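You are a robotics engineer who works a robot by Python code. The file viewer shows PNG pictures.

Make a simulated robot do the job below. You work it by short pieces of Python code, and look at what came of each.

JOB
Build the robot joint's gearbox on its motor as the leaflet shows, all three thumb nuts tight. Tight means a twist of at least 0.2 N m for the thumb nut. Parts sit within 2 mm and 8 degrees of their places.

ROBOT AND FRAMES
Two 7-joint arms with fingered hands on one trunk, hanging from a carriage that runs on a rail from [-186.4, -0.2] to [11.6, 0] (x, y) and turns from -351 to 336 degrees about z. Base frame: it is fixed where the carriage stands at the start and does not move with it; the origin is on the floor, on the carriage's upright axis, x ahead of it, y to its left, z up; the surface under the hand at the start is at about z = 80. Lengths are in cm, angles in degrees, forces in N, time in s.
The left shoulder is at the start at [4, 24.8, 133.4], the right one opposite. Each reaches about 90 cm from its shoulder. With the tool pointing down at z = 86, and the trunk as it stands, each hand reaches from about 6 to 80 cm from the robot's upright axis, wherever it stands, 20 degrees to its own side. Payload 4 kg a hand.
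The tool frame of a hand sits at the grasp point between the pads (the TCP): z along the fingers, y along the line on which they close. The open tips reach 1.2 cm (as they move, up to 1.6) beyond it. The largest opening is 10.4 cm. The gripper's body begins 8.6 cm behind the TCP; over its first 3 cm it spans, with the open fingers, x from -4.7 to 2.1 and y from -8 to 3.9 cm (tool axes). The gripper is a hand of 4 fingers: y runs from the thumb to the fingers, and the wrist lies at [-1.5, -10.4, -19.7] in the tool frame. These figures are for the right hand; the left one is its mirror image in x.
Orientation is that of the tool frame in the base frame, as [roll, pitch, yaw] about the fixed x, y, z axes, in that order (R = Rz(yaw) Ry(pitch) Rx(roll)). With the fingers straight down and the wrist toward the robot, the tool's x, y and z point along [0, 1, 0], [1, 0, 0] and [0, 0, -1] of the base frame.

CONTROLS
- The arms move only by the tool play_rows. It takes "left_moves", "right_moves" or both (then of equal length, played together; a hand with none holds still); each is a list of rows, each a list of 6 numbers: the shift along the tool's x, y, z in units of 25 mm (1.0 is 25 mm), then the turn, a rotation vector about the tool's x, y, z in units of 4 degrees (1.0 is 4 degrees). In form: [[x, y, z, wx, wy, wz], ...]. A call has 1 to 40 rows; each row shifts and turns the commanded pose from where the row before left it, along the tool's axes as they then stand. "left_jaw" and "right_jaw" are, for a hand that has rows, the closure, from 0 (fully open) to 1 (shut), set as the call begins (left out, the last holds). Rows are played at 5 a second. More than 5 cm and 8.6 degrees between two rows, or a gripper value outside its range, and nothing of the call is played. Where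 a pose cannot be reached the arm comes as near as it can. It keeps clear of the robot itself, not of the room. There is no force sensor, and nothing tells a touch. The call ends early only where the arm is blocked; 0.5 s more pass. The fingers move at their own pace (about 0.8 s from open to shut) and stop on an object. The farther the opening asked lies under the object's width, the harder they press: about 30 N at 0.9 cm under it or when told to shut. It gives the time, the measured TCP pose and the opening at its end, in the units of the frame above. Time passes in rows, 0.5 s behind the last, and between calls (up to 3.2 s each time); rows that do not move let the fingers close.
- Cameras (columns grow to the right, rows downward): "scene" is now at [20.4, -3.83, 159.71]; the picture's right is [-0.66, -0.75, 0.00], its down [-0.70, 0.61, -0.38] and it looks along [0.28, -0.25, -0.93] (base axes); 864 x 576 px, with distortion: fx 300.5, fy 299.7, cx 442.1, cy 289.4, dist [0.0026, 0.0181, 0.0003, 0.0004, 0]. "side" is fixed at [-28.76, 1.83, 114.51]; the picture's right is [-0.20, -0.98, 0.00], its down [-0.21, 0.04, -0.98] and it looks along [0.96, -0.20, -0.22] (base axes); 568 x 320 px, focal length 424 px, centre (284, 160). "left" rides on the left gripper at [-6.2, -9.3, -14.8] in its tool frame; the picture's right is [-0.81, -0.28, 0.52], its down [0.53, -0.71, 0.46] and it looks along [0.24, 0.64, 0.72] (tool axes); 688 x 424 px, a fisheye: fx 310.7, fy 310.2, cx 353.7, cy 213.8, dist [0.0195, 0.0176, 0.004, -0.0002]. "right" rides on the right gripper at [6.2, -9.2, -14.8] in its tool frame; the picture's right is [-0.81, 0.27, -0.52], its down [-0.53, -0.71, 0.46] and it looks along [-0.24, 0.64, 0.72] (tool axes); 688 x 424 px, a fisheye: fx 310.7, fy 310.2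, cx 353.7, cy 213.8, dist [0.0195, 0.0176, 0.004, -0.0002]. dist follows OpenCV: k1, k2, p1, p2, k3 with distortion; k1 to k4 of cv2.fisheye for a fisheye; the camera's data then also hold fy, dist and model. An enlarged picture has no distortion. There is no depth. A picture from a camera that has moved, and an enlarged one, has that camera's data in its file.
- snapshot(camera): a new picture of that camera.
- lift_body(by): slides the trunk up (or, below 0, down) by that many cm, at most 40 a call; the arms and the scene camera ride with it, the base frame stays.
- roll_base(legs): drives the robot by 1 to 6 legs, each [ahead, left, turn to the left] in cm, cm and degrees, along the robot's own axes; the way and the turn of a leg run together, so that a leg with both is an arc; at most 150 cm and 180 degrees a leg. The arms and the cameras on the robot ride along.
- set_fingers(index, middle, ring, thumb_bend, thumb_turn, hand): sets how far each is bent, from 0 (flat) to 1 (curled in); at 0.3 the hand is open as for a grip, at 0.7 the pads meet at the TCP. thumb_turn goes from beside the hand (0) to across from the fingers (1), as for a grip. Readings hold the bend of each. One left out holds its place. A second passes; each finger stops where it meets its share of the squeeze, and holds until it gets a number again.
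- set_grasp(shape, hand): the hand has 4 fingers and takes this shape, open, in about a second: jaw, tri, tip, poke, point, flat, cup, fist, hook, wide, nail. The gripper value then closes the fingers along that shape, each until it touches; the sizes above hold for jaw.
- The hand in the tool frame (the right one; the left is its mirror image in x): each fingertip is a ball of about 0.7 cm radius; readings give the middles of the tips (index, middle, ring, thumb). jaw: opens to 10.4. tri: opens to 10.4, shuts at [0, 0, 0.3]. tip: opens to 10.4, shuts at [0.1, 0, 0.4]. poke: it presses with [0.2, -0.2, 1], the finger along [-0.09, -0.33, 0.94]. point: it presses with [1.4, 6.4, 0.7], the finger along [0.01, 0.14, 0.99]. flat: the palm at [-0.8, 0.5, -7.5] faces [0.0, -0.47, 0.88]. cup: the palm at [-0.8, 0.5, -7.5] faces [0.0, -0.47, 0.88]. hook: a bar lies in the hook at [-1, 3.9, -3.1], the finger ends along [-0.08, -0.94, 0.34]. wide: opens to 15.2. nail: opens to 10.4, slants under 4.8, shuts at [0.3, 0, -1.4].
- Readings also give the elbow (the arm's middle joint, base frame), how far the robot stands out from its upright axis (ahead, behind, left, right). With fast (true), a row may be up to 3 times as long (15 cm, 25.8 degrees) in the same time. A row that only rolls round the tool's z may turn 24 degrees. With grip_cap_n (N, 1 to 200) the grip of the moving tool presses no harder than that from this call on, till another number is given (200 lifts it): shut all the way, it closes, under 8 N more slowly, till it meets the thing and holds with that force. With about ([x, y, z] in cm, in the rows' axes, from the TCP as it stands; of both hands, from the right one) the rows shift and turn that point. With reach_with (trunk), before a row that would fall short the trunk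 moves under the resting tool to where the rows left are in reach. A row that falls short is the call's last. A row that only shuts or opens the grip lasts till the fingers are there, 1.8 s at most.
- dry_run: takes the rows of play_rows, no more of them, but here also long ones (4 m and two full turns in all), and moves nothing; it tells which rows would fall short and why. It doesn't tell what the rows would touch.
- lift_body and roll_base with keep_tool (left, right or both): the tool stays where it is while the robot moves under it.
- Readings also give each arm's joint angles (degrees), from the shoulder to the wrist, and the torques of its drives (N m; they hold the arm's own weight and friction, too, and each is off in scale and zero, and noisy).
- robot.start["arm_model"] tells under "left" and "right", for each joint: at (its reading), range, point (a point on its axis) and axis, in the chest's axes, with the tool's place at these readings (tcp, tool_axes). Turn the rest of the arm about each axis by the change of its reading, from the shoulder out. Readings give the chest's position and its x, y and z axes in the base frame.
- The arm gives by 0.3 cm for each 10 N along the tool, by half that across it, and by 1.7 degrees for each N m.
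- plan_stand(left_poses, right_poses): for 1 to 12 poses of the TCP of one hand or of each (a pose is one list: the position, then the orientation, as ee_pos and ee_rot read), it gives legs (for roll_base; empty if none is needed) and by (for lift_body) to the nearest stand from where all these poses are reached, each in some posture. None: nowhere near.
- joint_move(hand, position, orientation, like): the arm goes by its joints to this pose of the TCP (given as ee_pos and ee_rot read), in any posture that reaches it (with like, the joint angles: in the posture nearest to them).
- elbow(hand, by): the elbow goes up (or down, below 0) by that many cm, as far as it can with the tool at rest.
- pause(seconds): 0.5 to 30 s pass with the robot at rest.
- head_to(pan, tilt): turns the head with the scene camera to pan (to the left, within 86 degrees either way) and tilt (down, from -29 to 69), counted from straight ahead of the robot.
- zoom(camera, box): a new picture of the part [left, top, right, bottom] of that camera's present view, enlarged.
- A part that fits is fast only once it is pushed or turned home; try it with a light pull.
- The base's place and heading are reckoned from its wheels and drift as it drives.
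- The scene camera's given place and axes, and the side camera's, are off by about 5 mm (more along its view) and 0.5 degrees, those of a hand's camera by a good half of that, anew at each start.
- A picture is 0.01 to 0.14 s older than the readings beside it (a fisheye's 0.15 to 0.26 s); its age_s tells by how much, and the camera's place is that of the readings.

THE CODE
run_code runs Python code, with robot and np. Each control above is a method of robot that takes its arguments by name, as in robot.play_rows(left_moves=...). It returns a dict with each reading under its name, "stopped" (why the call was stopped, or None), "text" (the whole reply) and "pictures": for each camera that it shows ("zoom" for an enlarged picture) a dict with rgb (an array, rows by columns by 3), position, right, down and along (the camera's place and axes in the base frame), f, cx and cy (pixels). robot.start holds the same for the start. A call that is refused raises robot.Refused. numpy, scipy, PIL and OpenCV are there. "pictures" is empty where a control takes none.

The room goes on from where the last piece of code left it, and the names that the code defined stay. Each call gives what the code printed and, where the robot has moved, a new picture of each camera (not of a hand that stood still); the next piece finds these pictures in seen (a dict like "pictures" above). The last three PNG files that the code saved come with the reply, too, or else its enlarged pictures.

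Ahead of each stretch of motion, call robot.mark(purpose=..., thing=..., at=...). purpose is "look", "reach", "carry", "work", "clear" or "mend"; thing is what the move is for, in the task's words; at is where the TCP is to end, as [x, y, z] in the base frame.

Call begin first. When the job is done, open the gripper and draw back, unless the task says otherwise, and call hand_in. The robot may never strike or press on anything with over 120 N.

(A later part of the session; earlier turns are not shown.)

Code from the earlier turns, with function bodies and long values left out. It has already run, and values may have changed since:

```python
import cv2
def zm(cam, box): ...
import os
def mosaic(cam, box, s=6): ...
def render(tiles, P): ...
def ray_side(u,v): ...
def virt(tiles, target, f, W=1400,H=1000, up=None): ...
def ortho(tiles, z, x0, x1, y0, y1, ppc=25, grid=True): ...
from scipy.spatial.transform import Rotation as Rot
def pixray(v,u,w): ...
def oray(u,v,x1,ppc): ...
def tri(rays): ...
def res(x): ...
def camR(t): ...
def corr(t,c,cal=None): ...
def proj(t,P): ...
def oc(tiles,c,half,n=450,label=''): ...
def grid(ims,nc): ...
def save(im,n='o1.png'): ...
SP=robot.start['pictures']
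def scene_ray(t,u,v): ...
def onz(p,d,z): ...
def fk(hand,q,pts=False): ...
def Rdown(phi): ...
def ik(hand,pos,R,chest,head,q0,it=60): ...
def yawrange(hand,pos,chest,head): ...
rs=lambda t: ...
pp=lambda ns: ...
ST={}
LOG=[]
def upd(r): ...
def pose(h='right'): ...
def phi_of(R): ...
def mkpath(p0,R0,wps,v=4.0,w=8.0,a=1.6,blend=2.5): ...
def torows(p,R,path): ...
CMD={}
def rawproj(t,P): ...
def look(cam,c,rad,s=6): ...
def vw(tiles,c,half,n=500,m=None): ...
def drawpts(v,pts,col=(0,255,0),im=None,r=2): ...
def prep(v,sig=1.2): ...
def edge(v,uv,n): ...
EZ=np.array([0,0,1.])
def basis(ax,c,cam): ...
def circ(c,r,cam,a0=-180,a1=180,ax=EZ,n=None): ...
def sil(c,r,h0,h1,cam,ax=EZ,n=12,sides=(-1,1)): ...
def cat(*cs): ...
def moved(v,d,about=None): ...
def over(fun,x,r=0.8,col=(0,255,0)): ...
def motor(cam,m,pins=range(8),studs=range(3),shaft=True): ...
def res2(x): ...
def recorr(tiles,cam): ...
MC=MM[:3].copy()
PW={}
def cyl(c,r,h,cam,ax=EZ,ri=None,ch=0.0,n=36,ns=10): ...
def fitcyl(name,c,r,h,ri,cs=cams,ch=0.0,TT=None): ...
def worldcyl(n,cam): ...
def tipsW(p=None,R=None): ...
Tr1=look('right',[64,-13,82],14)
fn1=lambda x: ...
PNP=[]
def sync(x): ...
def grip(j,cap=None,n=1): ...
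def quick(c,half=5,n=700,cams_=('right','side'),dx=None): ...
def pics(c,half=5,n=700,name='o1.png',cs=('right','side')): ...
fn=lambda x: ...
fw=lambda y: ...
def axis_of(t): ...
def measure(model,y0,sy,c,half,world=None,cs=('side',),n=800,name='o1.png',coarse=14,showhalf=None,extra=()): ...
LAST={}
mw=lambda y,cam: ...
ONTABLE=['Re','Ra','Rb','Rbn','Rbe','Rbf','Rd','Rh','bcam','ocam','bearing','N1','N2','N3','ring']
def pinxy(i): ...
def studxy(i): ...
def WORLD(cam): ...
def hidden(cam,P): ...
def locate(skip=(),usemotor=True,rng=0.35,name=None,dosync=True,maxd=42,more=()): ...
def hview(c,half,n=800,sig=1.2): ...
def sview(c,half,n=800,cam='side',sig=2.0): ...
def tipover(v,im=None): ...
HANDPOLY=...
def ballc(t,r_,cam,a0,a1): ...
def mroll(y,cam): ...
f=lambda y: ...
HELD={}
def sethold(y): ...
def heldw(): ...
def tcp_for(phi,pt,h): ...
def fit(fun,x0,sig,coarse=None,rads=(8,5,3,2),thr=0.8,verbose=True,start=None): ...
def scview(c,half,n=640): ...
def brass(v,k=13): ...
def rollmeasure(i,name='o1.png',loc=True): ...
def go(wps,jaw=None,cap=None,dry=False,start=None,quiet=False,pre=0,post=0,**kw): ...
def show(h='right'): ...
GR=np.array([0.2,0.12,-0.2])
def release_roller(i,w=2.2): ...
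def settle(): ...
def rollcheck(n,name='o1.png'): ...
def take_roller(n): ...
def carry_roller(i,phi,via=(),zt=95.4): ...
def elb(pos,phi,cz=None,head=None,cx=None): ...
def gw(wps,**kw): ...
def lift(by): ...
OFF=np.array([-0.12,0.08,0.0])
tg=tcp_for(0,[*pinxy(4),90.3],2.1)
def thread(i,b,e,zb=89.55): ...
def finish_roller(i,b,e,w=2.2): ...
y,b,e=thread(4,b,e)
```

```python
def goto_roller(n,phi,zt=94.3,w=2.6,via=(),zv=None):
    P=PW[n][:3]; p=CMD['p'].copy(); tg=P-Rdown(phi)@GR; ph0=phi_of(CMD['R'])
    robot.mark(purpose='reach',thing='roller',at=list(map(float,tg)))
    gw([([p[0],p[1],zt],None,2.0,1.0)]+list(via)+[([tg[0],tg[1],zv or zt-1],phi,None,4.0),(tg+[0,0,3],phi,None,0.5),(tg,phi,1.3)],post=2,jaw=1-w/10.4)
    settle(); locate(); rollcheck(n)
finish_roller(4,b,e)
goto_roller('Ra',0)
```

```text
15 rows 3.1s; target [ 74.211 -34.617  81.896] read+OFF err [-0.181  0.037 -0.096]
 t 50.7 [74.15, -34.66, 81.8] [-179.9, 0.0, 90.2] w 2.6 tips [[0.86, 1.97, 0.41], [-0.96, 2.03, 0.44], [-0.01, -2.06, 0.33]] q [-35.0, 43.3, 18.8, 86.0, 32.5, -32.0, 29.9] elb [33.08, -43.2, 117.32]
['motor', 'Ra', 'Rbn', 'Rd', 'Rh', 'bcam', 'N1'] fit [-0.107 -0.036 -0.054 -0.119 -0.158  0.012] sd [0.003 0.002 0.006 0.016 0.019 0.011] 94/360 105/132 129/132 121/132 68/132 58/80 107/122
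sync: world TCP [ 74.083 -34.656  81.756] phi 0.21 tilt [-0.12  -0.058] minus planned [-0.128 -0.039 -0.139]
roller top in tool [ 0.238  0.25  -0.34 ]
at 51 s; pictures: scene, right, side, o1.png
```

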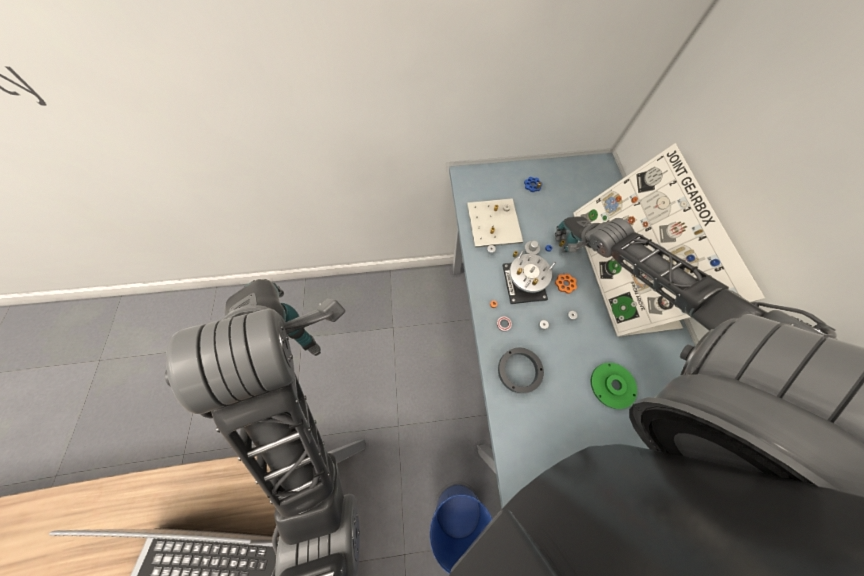

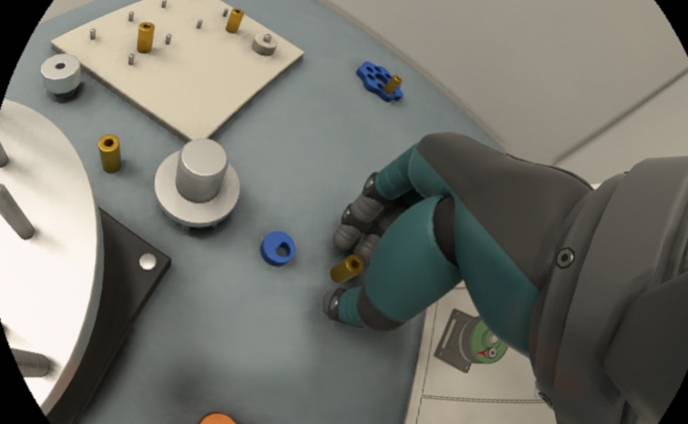

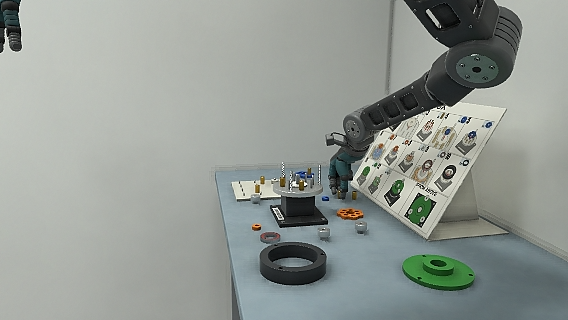

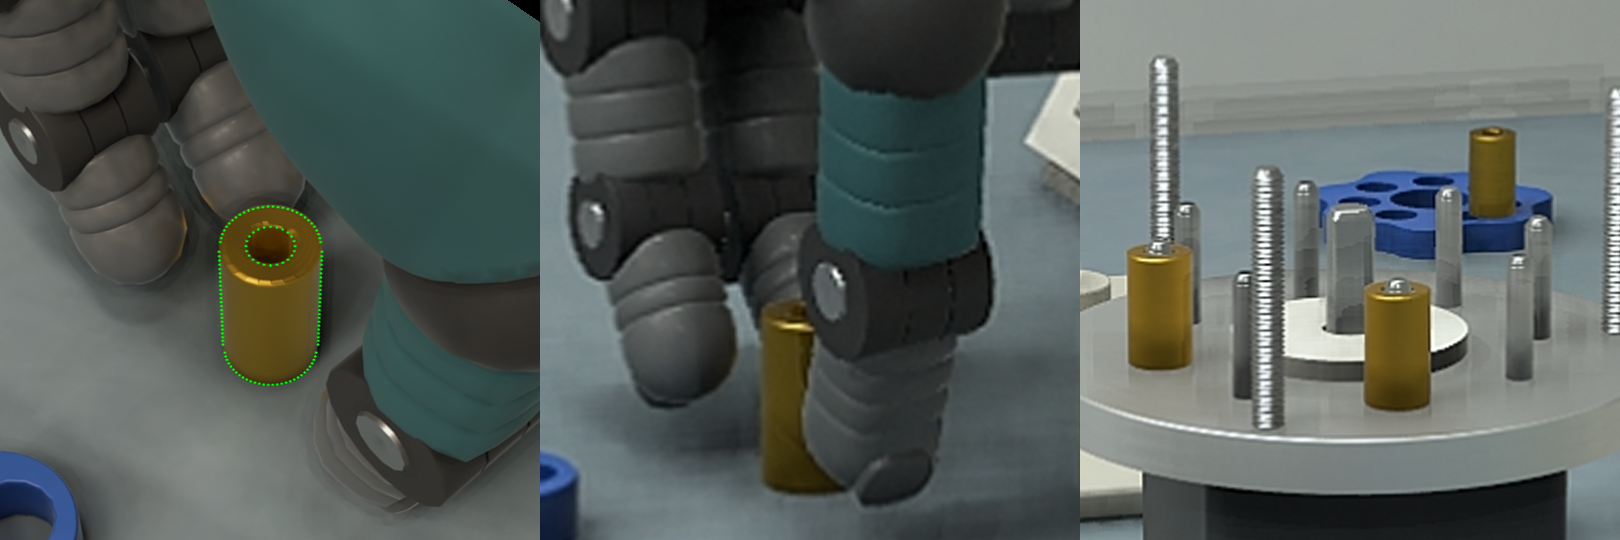

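```python
THub1=[moved(t,LAST['x'],LAST['p']) for t in look('right',[73.33,-24.46,82],4)]
TBcam=[moved(t,LAST['x'],LAST['p']) for t in look('right',PW['bcam'][:3],2)]
GR=np.array([0.2,0.1,-0.05])
take_roller('Ra')
y,b,e=carry_roller(6,20)
```

```text
t 53.0 [74.19, -34.62, 81.82] [-179.9, 0.0, 90.2] w 0.39 tips [[0.89, 0.66, 0.44], [-0.89, 0.81, 0.37], [-0.01, -1.11, 0.32]] q [-34.9, 43.1, 18.7, 86.0, 32.3, -32.1, 30.0] elb [33.1, -43.24, 117.39]
15 rows 3.1s; target [ 62.951 -23.952  91.86 ] read+OFF err [-0.001  0.062  0.11 ]
 t 56.1 [63.07, -23.97, 91.97] [-179.8, 0.0, 109.6] w 0.51 tips [[0.89, 0.66, 0.44], [-0.9, 0.86, 0.33], [0.05, -1.12, 0.23]] q [-50.4, 28.6, 30.9, 122.9, 34.6, -46.9, 11.4] elb [22.26, -43.37, 117.86]
['motor', 'Rb', 'Rbn', 'ocam', 'bearing', 'N1'] fit [ 0.022  0.204 -0.157 -0.038 -0.063  0.119] sd [0.005 0.003 0.008 0.018 0.025 0.013] 272/360 131/132 132/132 77/80 34/116 117/122
sync: world TCP [ 63.082 -23.766  91.843] phi 19.72 tilt [-0.105  0.125] minus planned [ 0.13   0.185 -0.017]
fit [ 63.153 -23.624  92.389  -0.758   3.338] sd [0.006 0.004 0.005 0.219 0.314] 55/132 43/132 41/132
in tool [ 0.11   0.114 -0.547] [-0.008  0.057 -0.998] | bottom [ 63.031 -23.652  90.293] offset from pin [0.072 0.085]
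at 57 s; pictures: scene, right, side, o1.png
```

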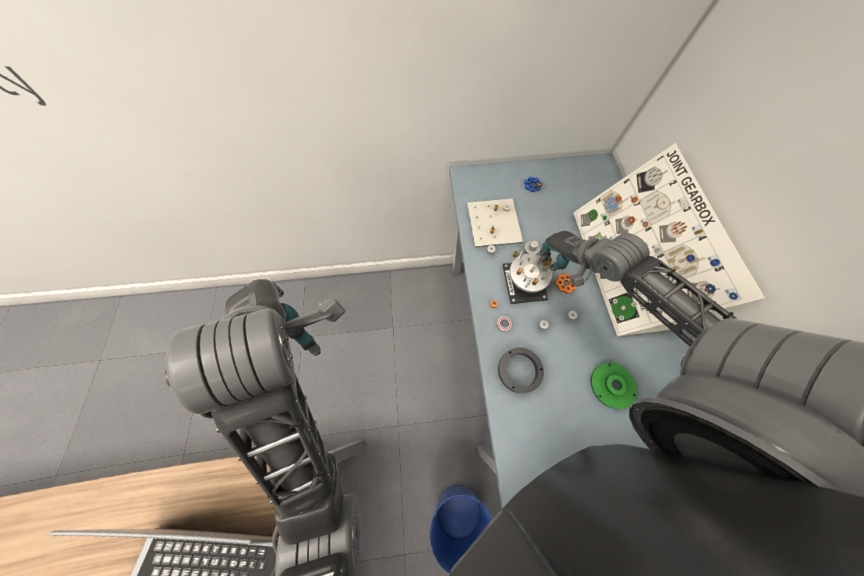

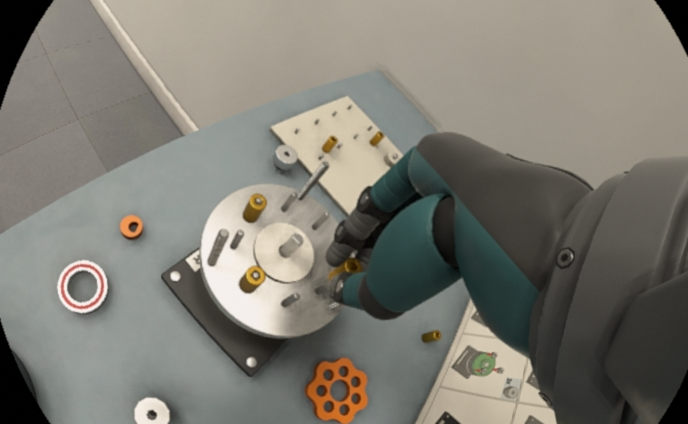

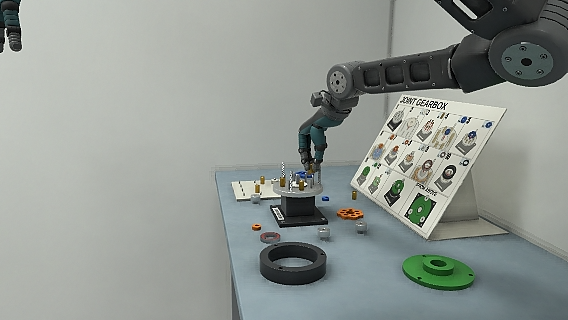

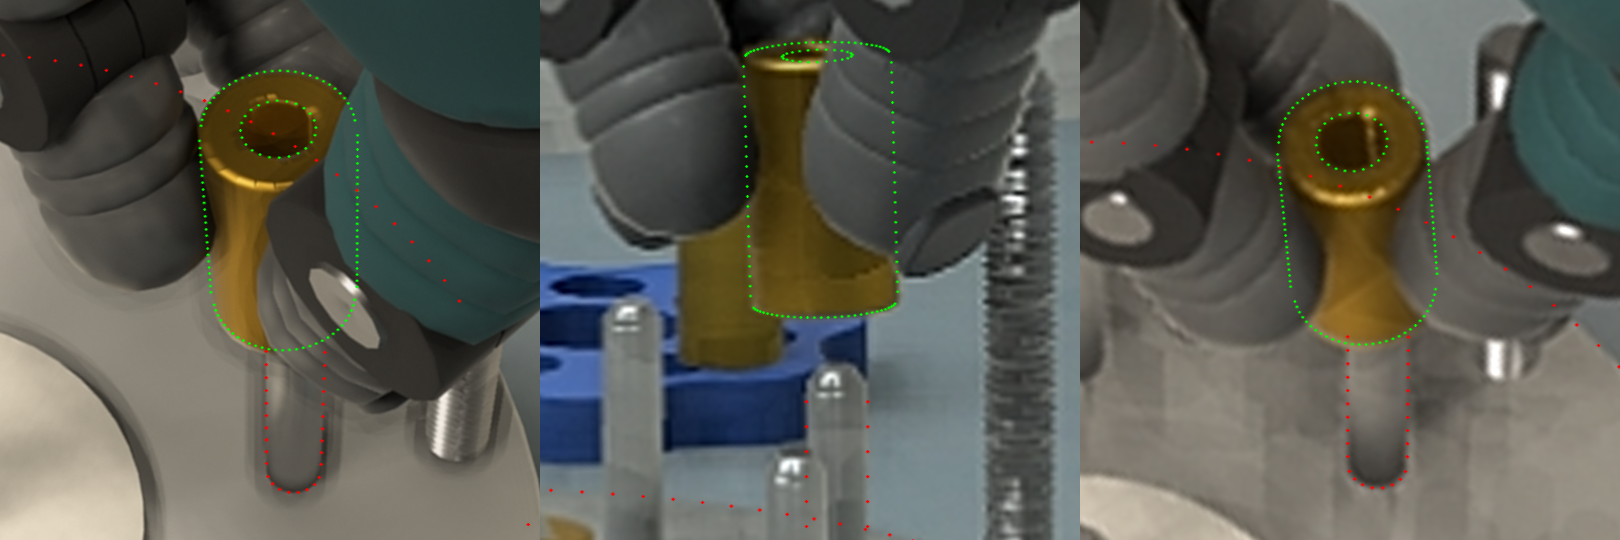

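```python
def refit(n,cs=('h','side'),name=None):
    x=PW[n]; hf=max(x[3],1)+1.0; Vs=[]
    for k in cs: Vs.append(hview(x[:3],hf,500) if k=='h' else (sview(x[:3],hf,400) if k=='side' else scview(x[:3],hf,400)))
    f=lambda y:[(v,cyl(y,x[3],x[4],v['position'],ri=x[5] if x[5]>0 else None,ns=int(x[4]*6),ch=0.05 if n[0] in 'RN' else 0)) for v in Vs]
    y=fit(f,x[:3],[.3,.3,.02],coarse=21,rads=(4,4,3,2)); print(n,'moved by',y-x[:3]); PW[n]=np.r_[y,x[3:]]
    if name: save(np.hstack([cv2.resize(i,(400,400)) for i in over(f,y)]),name)
refit('bearing')
y,b,e=thread(6,b,e)
```

```text
fit [ 50.691 -11.573  80.798] sd [0.004 0.004 0.005] 111/116 68/116
bearing moved by [-0.08  -0.017  0.004]
['motor', 'Rb', 'Rbn', 'ocam', 'bearing', 'N1'] fit [ 0.074  0.061 -0.089 -0.109 -0.057 -0.008] sd [0.005 0.003 0.006 0.017 0.021 0.012] 255/360 132/132 132/132 77/80 109/116 117/122
sync: world TCP [ 63.124 -24.009  91.101] phi 19.59 tilt [-0.176  0.132] minus planned [ 0.114 -0.158  0.001]
fit [ 63.175 -23.712  91.552  -1.108   4.141] sd [0.007 0.005 0.005 0.227 0.307] 57/132 46/132 39/132
in tool [ 0.262  0.147 -0.452] [-0.008  0.071 -0.997] | bottom [ 63.024 -23.752  89.457] offset from pin [ 0.065 -0.016]
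at 58 s; pictures: scene, right, side, o1.png
```

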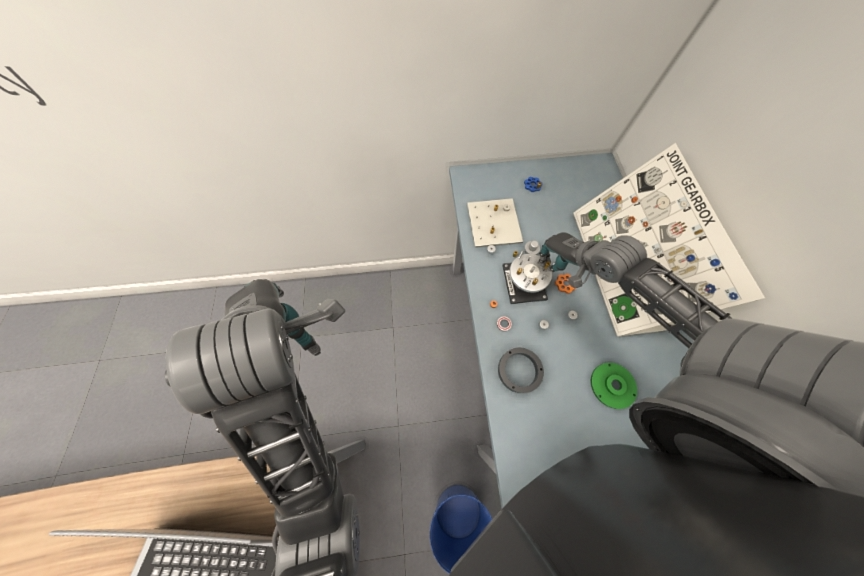

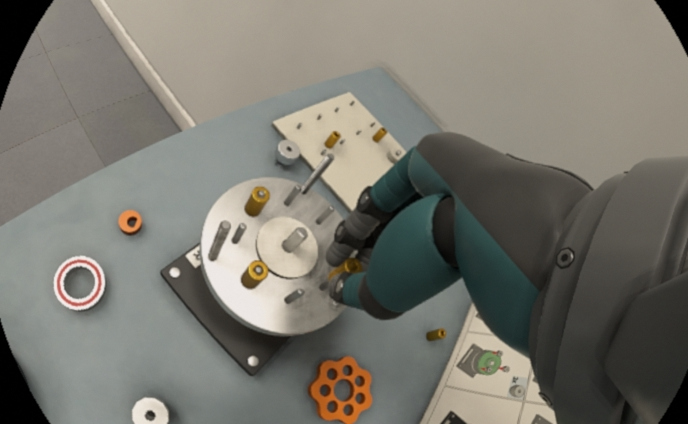

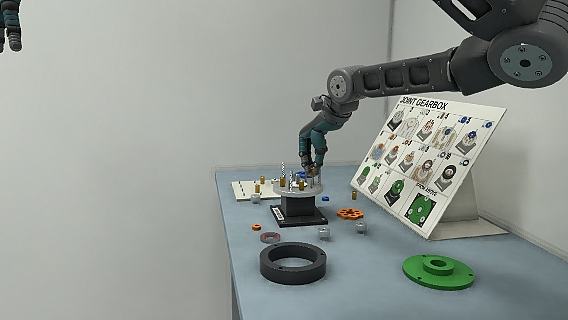

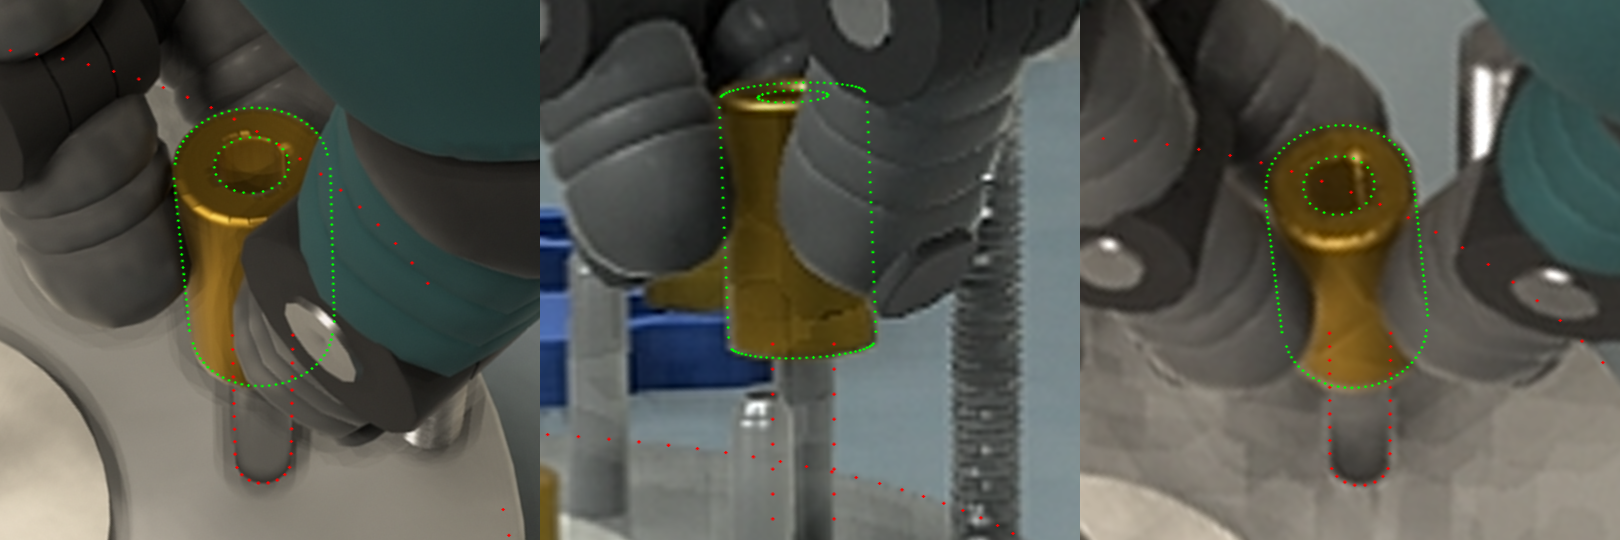

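```python
t=robot.snapshot(camera='right')['pictures']['right']; p,R=pose()
print('now',R.T@(t['position']-p), np.degrees(Rot.from_matrix(R.T@camR(t)).as_rotvec()))
t0=SP['right']; p0=np.array(robot.start['right_ee_pos']); R0=Rot.from_euler('xyz',robot.start['right_ee_rot'],degrees=True).as_matrix()
print('start',R0.T@(t0['position']-p0), np.degrees(Rot.from_matrix(R0.T@camR(t0)).as_rotvec()))
for tl,k in((Tr1,0),(TBcam,-3)):
    t1=tl[0]['raw']; p1,R1=PNP[k]['read']; print(k,R1.T@(t1['position']-p1), np.degrees(Rot.from_matrix(R1.T@camR(t1)).as_rotvec()))
print(seen['right']['position'],t['position'])
```

```text
now [  6.317  -9.235 -14.848] [-33.347  48.353 142.357]
start [  6.12  -9.28 -14.86] [-33.455  48.205 142.412]
0 [  6.15   -9.263 -14.739] [-33.744  48.247 142.469]
-3 [  6.262  -9.194 -14.754] [-33.196  48.01  142.581]
[ 52.28 -21.2  106.07] [ 52.28 -21.2  106.07]
at 58 s; pictures: none, as the robot has not moved
```

```python
PM=np.array([6.2,-9.24,-14.8]); RM=Rot.from_rotvec(np.radians([-33.44,48.2,142.45])).as_matrix()
_corr0=corr
def corr(t,c,cal=None):
    if c=='right':
        p,R=pose(); t=dict(t); t['position']=p+R@PM; t['right'],t['down'],t['along']=(R@RM).T
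    return _corr0(t,c,cal)
import inspect
_fit=fit
def locate(skip=(),usemotor=True,rng=0.35,name=None,dosync=True,maxd=42,more=()):
    p,R=pose(); t=corr(robot.snapshot(camera='right')['pictures']['right'],'right'); cam=t['position']; Vw=[];used=[]
    inv=lambda P,m=12:(lambda uv:m+40<uv[0]<688-m and m<uv[1]<424-m and cv2.pointPolygonTest(HANDPOLY,(float(uv[0]),float(uv[1])),True)<-m*0.5 and (P-cam)@t['along']>0)(rawproj(t,P)[0])
    if usemotor and any(inv(MC+[5*np.cos(a),5*np.sin(a),0]) for a in np.arange(0,6.2,0.5)):
        D=np.linalg.norm(MC-cam); Vw.append((prep(vw(look('right',MC+[0,0,1],8),MC+[0,0,1],7.5,int(np.clip(20000/D,500,1100)))),WORLD)); used.append('motor')
    for nme in ONTABLE:
        P=PW[nme][:3]; D=np.linalg.norm(P-cam)
        if nme in skip or not inv(P) or hidden(cam,P-[0,0,0.6]) or D>maxd: continue
        hf=max(PW[nme][3],1)+1.2; Vw.append((prep(vw(look('right',P,hf),P-[0,0,PW[nme][4]/2],hf,int(np.clip(hf*2*1500/D,150,700)))),(lambda cam,n=nme:worldcyl(n,cam)))); used.append(nme)
    for (c,hf,g) in more:
        D=np.linalg.norm(c-cam); Vw.append((prep(vw(look('right',c,hf),c,hf,int(np.clip(hf*2*1500/D,150,900)))),g)); used.append('more')
    x0=OFF.copy(); g=np.arange(-rng,rng+1e-6,0.05); G=np.stack(np.meshgrid(g,g,g),-1).reshape(-1,3)+x0; S=np.zeros(len(G))
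    for v,gf in Vw:
        P,Tt=gf(cam); P=P[::2];Tt=Tt[::2]; uv=proj(v,P); tt=proj(v,P+0.01*Tt)-uv; tt/=np.linalg.norm(tt,axis=1)[:,None]; n=np.stack([-tt[:,1],tt[:,0]],1)
        UV=proj(v,P[None]-G[:,None]); S+=np.minimum(edge(v,UV,np.broadcast_to(n,UV.shape)),5).sum(1)
    x1=G[S.argmax()]
    f1=lambda x:[(moved(v,x,p),gf(v['position']+x[:3])) for v,gf in Vw]
    print(used,end=' '); x=fit(f1,np.r_[x0,0,0,0],[.1,.1,.1,.15,.15,.15],rads=(8,6,4,3,2,2),start=np.r_[x1,0,0,0])
    LAST.update(x=x,f1=f1,p=p)
    if name: save(np.hstack([cv2.resize(i,(500,500),interpolation=cv2.INTER_AREA) for i in over(f1,x,1.0)][:3]),name)
    if dosync: sync(x)
    return x
NP0=len(PNP)
y,b,e=rollmeasure(6,name='tmp.png'); os.remove('tmp.png')
GR=np.array([0.2,0.1,0.05])
finish_roller(6,b,e)
goto_roller('Rb',0)
```

```text
['motor', 'Rb', 'Rbn', 'ocam', 'bearing', 'N1'] fit [ 0.06   0.216 -0.031 -0.035 -0.127  0.087] sd [0.005 0.003 0.006 0.017 0.022 0.012] 263/360 131/132 131/132 78/80 107/116 117/122
sync: world TCP [ 63.11  -23.854  91.159] phi 19.69 tilt [-0.102  0.061] minus planned [-0.014  0.155  0.058]
fit [ 63.179 -23.707  91.551  -1.12    4.091] sd [0.006 0.005 0.004 0.223 0.314] 63/132 47/132 43/132
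in tool [ 0.114  0.114 -0.392] [-0.007  0.072 -0.997] | bottom [ 63.029 -23.748  89.457] offset from pin [ 0.071 -0.012]
15 rows 3.1s; target [ 72.803 -38.137  82.151] read+OFF err [-0.103  0.057  0.069]
 t 63.4 [72.82, -38.16, 82.22] [-179.8, -0.3, 89.9] w 2.48 tips [[0.91, 2.01, 0.34], [-0.92, 2.04, 0.39], [0.06, -2.07, 0.29]] q [-34.1, 33.4, 30.2, 85.7, 39.4, -35.7, 9.7] elb [29.63, -40.87, 115.18]
['Rb', 'Rd', 'Rh', 'bcam'] fit [-0.105  0.124 -0.191 -0.144 -0.189  0.14 ] sd [0.008 0.006 0.015 0.062 0.026 0.03 ] 82/132 119/132 112/132 60/80
sync: world TCP [ 72.705 -38.046  82.039] phi 0.04 tilt [0.156 0.011] minus planned [-0.098  0.091 -0.112]
roller top in tool [ 0.109  0.198 -0.062]
at 64 s; pictures: scene, right, side, o1.png
```

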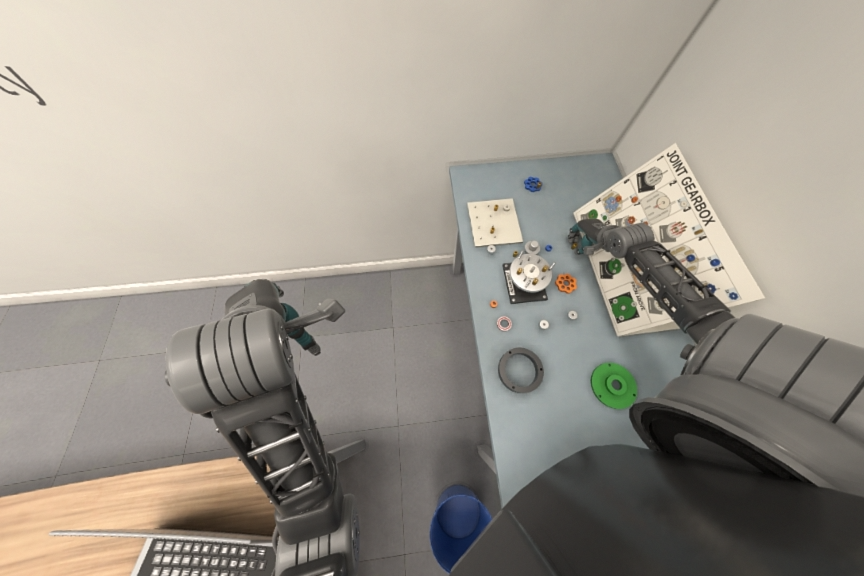

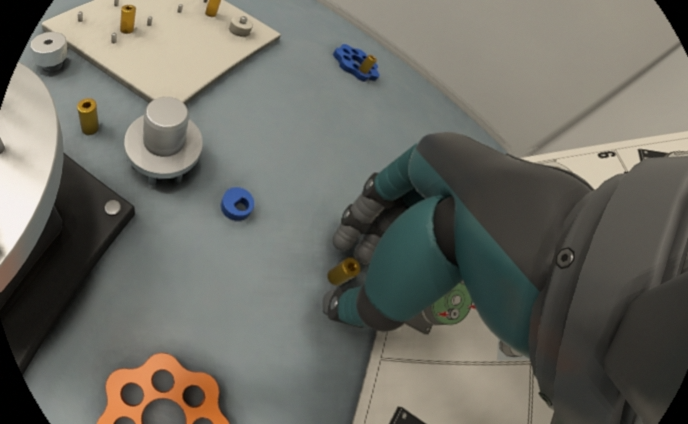

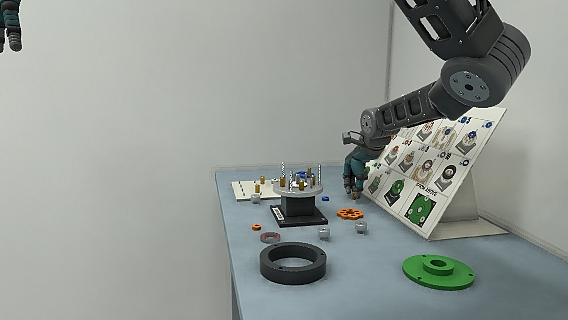

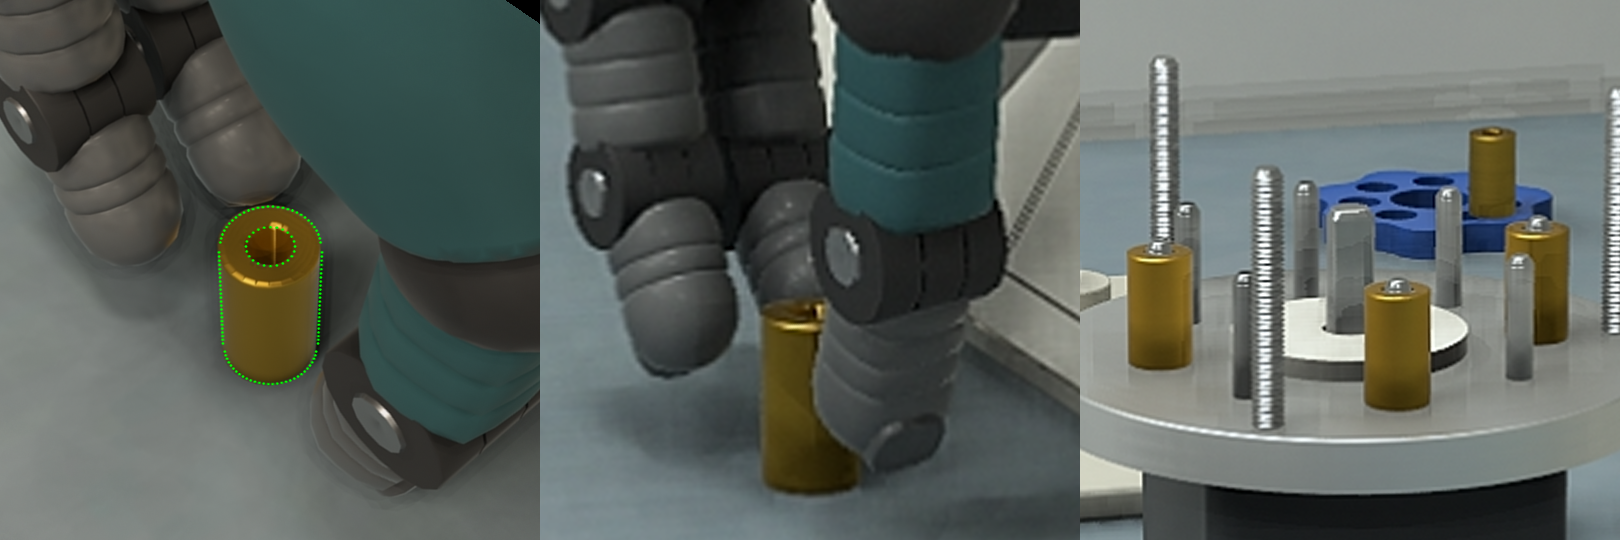

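```python
THub2=[moved(t,LAST['x'],LAST['p']) for t in look('right',[73.33,-24.46,82],4)]
TOd=[moved(t,LAST['x'],LAST['p']) for t in look('right',[61.05,-32.44,80.8],4)]
def take_roller(n):
    P=PW[n][:3]; upd(robot.play_rows(right_moves=[[0]*6],right_jaw=1.0,grip_cap_n=6)); show()
    c=CMD['R'].T@(P-CMD['p']); HELD['c']=np.array([0.11,0.11,c[2]-0.03]); HELD['ax']=np.array([-0.01,0.05,-0.9987]); ONTABLE.remove(n)
GR=np.array([0.11,0.12,0.0])
take_roller('Rb')
y,b,e=carry_roller(7,0)
```

```text
t 65.5 [72.8, -38.17, 82.22] [-179.8, -0.3, 89.9] w 0.2 tips [[0.97, 0.56, 0.41], [-0.82, 0.73, 0.38], [-0.03, -1.08, 0.28]] q [-34.1, 33.4, 30.3, 85.7, 39.4, -35.7, 9.7] elb [29.63, -40.87, 115.18]
15 rows 3.1s; target [ 65.497 -22.808  92.105] read+OFF err [-0.067  0.028  0.135]
 t 68.6 [65.55, -22.86, 92.24] [-179.8, -0.3, 89.9] w 0.3 tips [[0.97, 0.56, 0.41], [-0.82, 0.73, 0.38], [-0.03, -1.08, 0.28]] q [-40.4, 24.0, 26.6, 123.4, 15.4, -58.8, 33.4] elb [23.19, -39.63, 114.05]
['motor', 'Rbn', 'Rbf', 'ocam', 'bearing', 'N1'] fit [-0.085  0.02  -0.027 -0.105 -0.078  0.141] sd [0.005 0.004 0.009 0.029 0.019 0.011] 266/332 132/132 129/132 74/80 113/116 112/122
sync: world TCP [ 65.455 -22.84   92.223] phi 0.04 tilt [0.195 0.122] minus planned [-0.042 -0.032  0.117]
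fit [ 65.357 -22.684  92.201  -0.342   2.593] sd [0.01  0.006 0.007 0.208 0.365] 42/132 32/132 36/132
in tool [ 0.156 -0.098  0.022] [ 0.009  0.043 -0.999] | bottom [ 65.262 -22.696  90.104] offset from pin [-0.24  -0.019]
at 69 s; pictures: scene, right, side, o1.png
```

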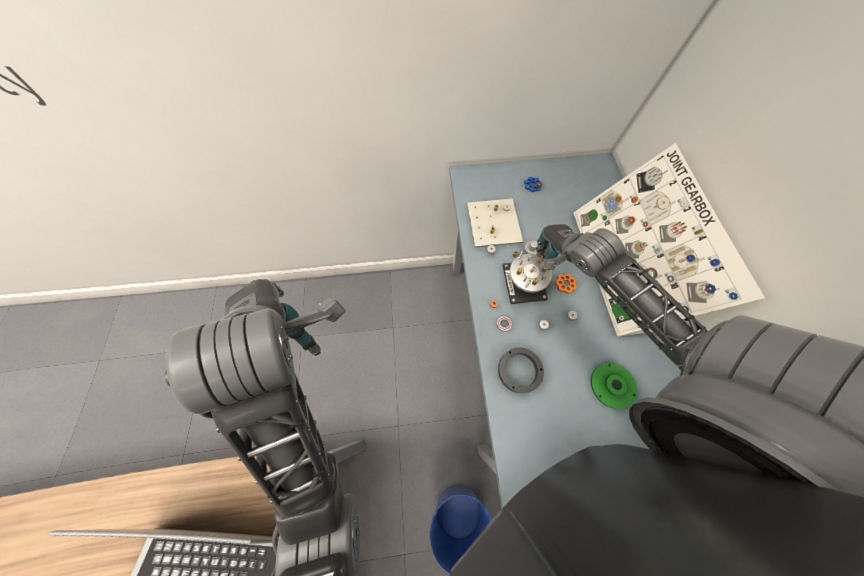

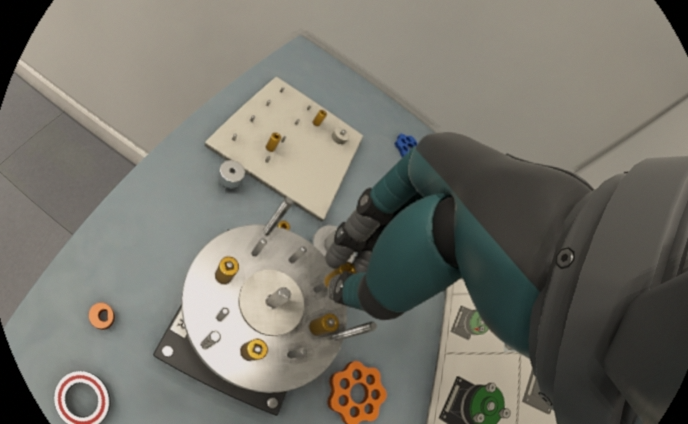

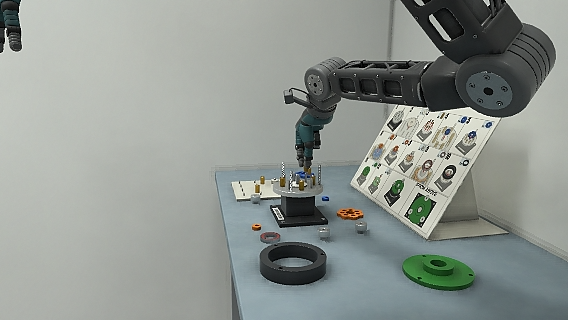

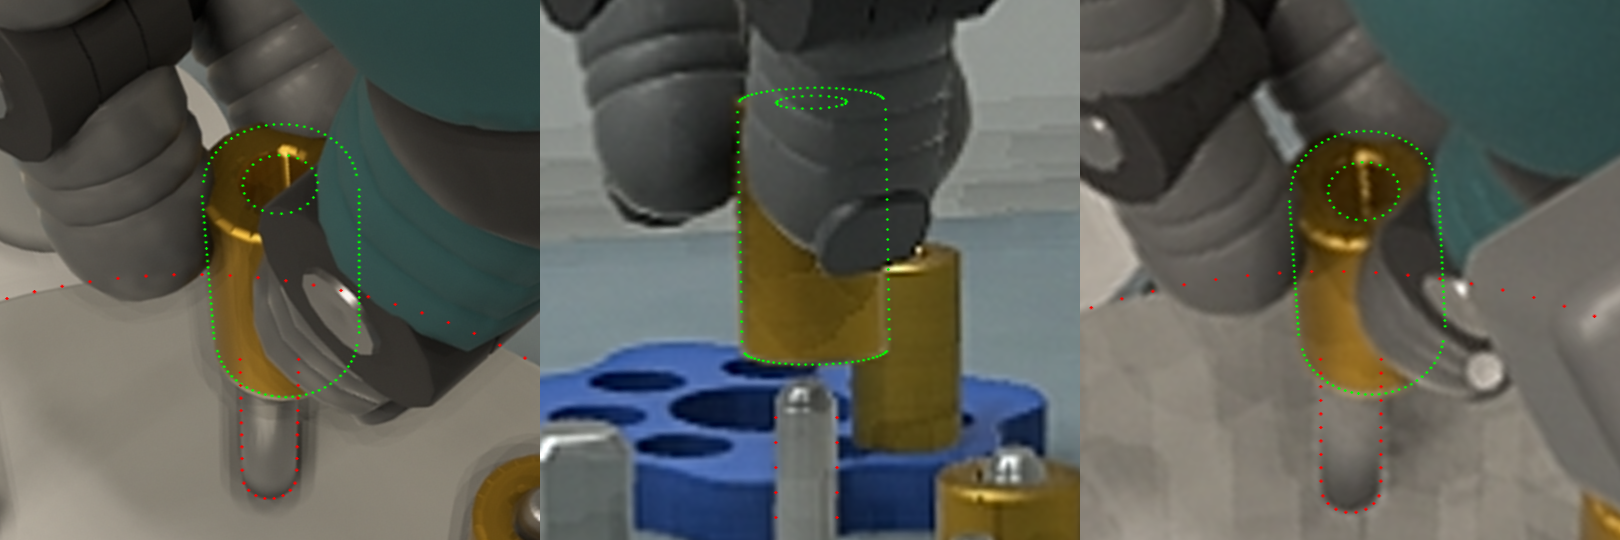

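```python
BIAS=np.array([0.04,-0.02])
y,b,e=thread(7,b,e-BIAS)
ok=np.linalg.norm(e-BIAS)<0.09 and b[2]<89.65
print('threaded',ok)
if ok:
    finish_roller(7,b,e-BIAS)
    P=PW['Rh'][:3]; tg=P-Rdown(67)@GR; p=CMD['p'].copy()
    robot.mark(purpose='reach',thing='roller',at=list(map(float,tg)))
    gw([([p[0],p[1],94.5],None,2.0,1.0),([tg[0]+0.3,tg[1],94.0],67,None,2.0),(tg+[0.0,0,3.5],67,2.0)],post=2,jaw=1-2.5/10.4)
    settle(); locate(); print(CMD['R'].T@(P-CMD['p']))
    save(np.hstack([hview(P+[0,0,1],6,700)['rgb'],scview(P+[0,0,3],7,700)['rgb']]),'o2.png')
```

```text
['motor', 'Rbn', 'Rbf', 'ocam', 'bearing', 'N1'] fit [-0.05   0.001 -0.045 -0.082 -0.08   0.156] sd [0.005 0.004 0.009 0.03  0.018 0.011] 261/332 132/132 130/132 71/80 112/116 110/122
sync: world TCP [ 65.78  -22.829  91.725] phi 0.06 tilt [0.218 0.12 ] minus planned [0.044 0.012 0.056]
fit [ 65.648 -22.675  91.724   0.04    2.297] sd [0.009 0.007 0.007 0.255 0.383] 52/132 32/132 27/132
in tool [ 0.154 -0.131  0.002] [ 0.003  0.038 -0.999] | bottom [ 65.564 -22.674  89.626] offset from pin [0.062 0.004]
threaded True
18 rows 3.9s; target [ 72.256 -19.158  85.556] read+OFF err [-0.206 -0.052 -0.266]
 t 76.7 [72.17, -19.29, 85.29] [-179.7, -0.1, 157.1] w 2.39 tips [[0.94, 1.88, 0.46], [-0.93, 1.89, 0.43], [0.04, -2.13, 0.31]] q [-23.4, 55.6, 3.6, 86.1, 90.8, -41.9, -57.7] elb [40.92, -42.54, 120.08]
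code17:27: RuntimeWarning: invalid value encountered in sqrt
  c=np.asarray(c,float); e1,e2=basis(ax,c,cam); D=(cam-c)@e1; co=r/D; si=np.sqrt(1-co*co); h=np.linspace(h0,h1,n)[:,None]
['motor', 'bearing'] fit [-0.324 -0.166 -0.088 -0.037 -0.017  0.232] sd [0.014 0.036 0.038 0.126 0.096 0.097] 26/304 23/116
sync: world TCP [ 71.856 -19.466  85.212] phi 67.23 tilt [-0.275  0.191] minus planned [-0.4   -0.309 -0.344]
[-0.144  0.578  3.152]
at 77 s; pictures: scene, right, side, o1.png, o2.png
```

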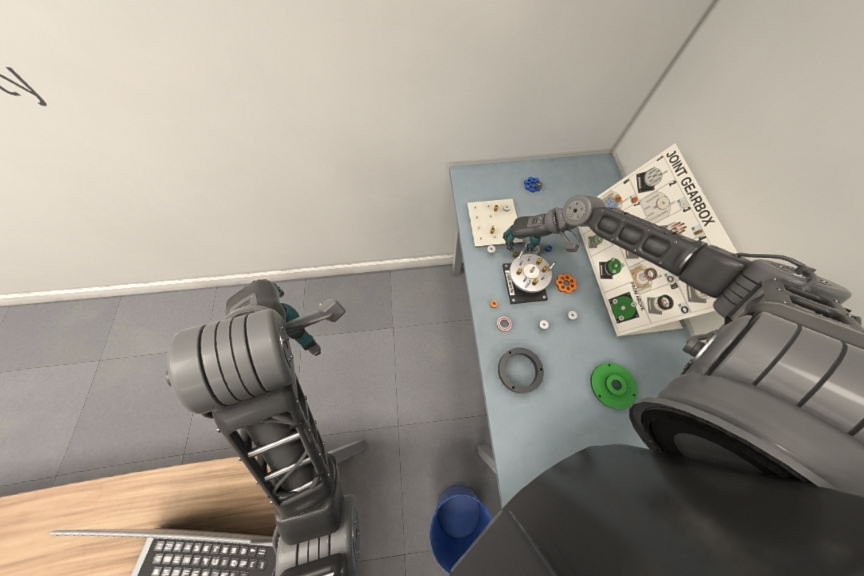

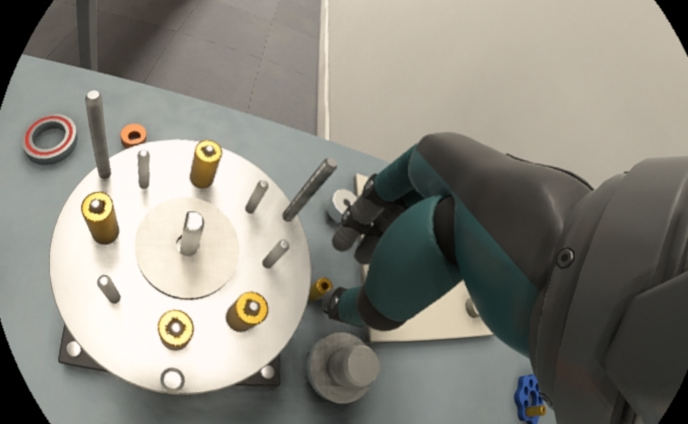

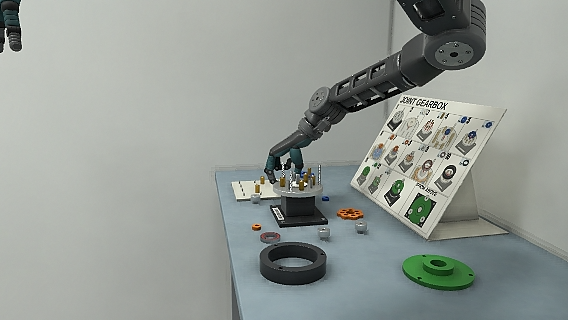

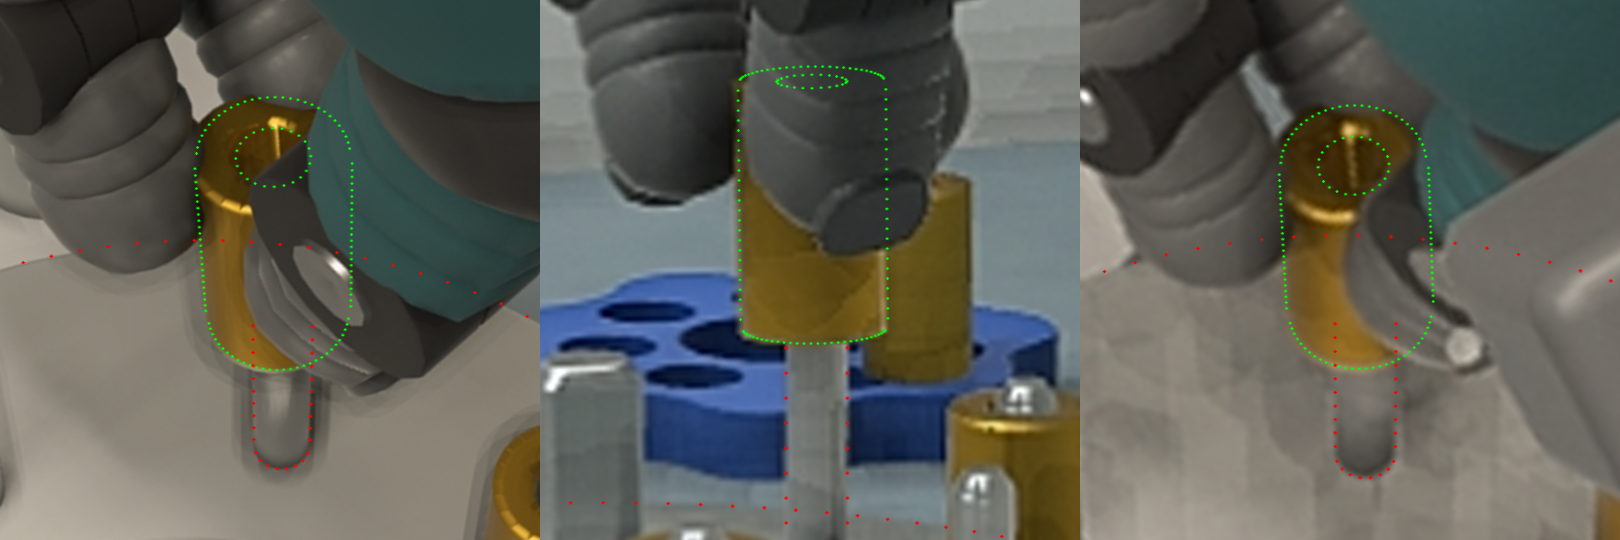

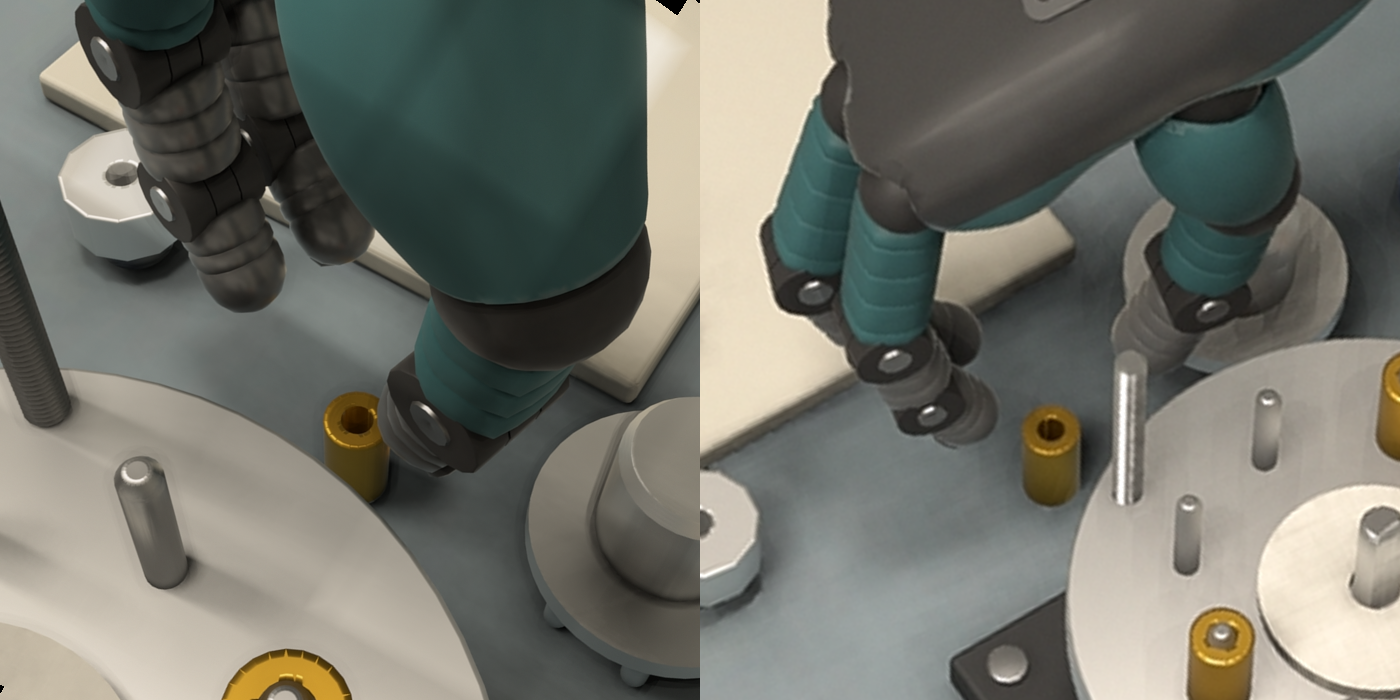

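```python
def sil(c,r,h0,h1,cam,ax=EZ,n=12,sides=(-1,1)):
    c=np.asarray(c,float); e1,e2=basis(ax,c,cam); D=(cam-c)@e1; co=min(r/D,0.999); si=np.sqrt(1-co*co); h=np.linspace(h0,h1,n)[:,None]
    P=np.vstack([c+r*(co*e1+s*si*e2)+h*ax for s in sides]); return P,np.tile(ax,(len(P),1))
CMD['p']=tg+[0,0,3.5]; PNP.pop()
x=locate(); 
PW['Rh'][2]=82.1; refit('Rh',cs=('h','scene')); P=PW['Rh'][:3]; print(CMD['R'].T@(P-CMD['p']))
assert np.linalg.norm(x[:3]-OFF)<0.3
tg=P-Rdown(67)@GR
gw([(tg+[0,0,2.2],67,1.2,0.3),(tg,67,1.2)],post=2); settle(); locate(); print(CMD['R'].T@(P-CMD['p']))
save(np.hstack([hview(P+[0,0,1],5,600)['rgb'],scview(P+[0,0,3],7,600)['rgb']]),'o2.png')
```

```text
['motor', 'bearing'] fit [ 0.179  0.327  0.069 -0.006 -0.311 -0.089] sd [0.004 0.01  0.013 0.06  0.034 0.037] 227/304 114/116
sync: world TCP [ 72.359 -18.973  85.369] phi 66.91 tilt [-0.243 -0.102] minus planned [ 0.103  0.185 -0.187]
fit [ 72.18  -19.001  82.077] sd [0.005 0.003 0.008] 39/132 100/132
Rh moved by [-0.021  0.003 -0.023]
[ 0.164 -0.086  3.292]
Traceback (most recent call last):
  File "code49", line 8, in <module>
    assert np.linalg.norm(x[:3]-OFF)<0.3
           ^^^^^^^^^^^^^^^^^^^^^^^^^^^^^
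AssertionError
at 77 s; pictures: 1156_zoom.png, 1158_zoom.png, 1160_zoom.png
```

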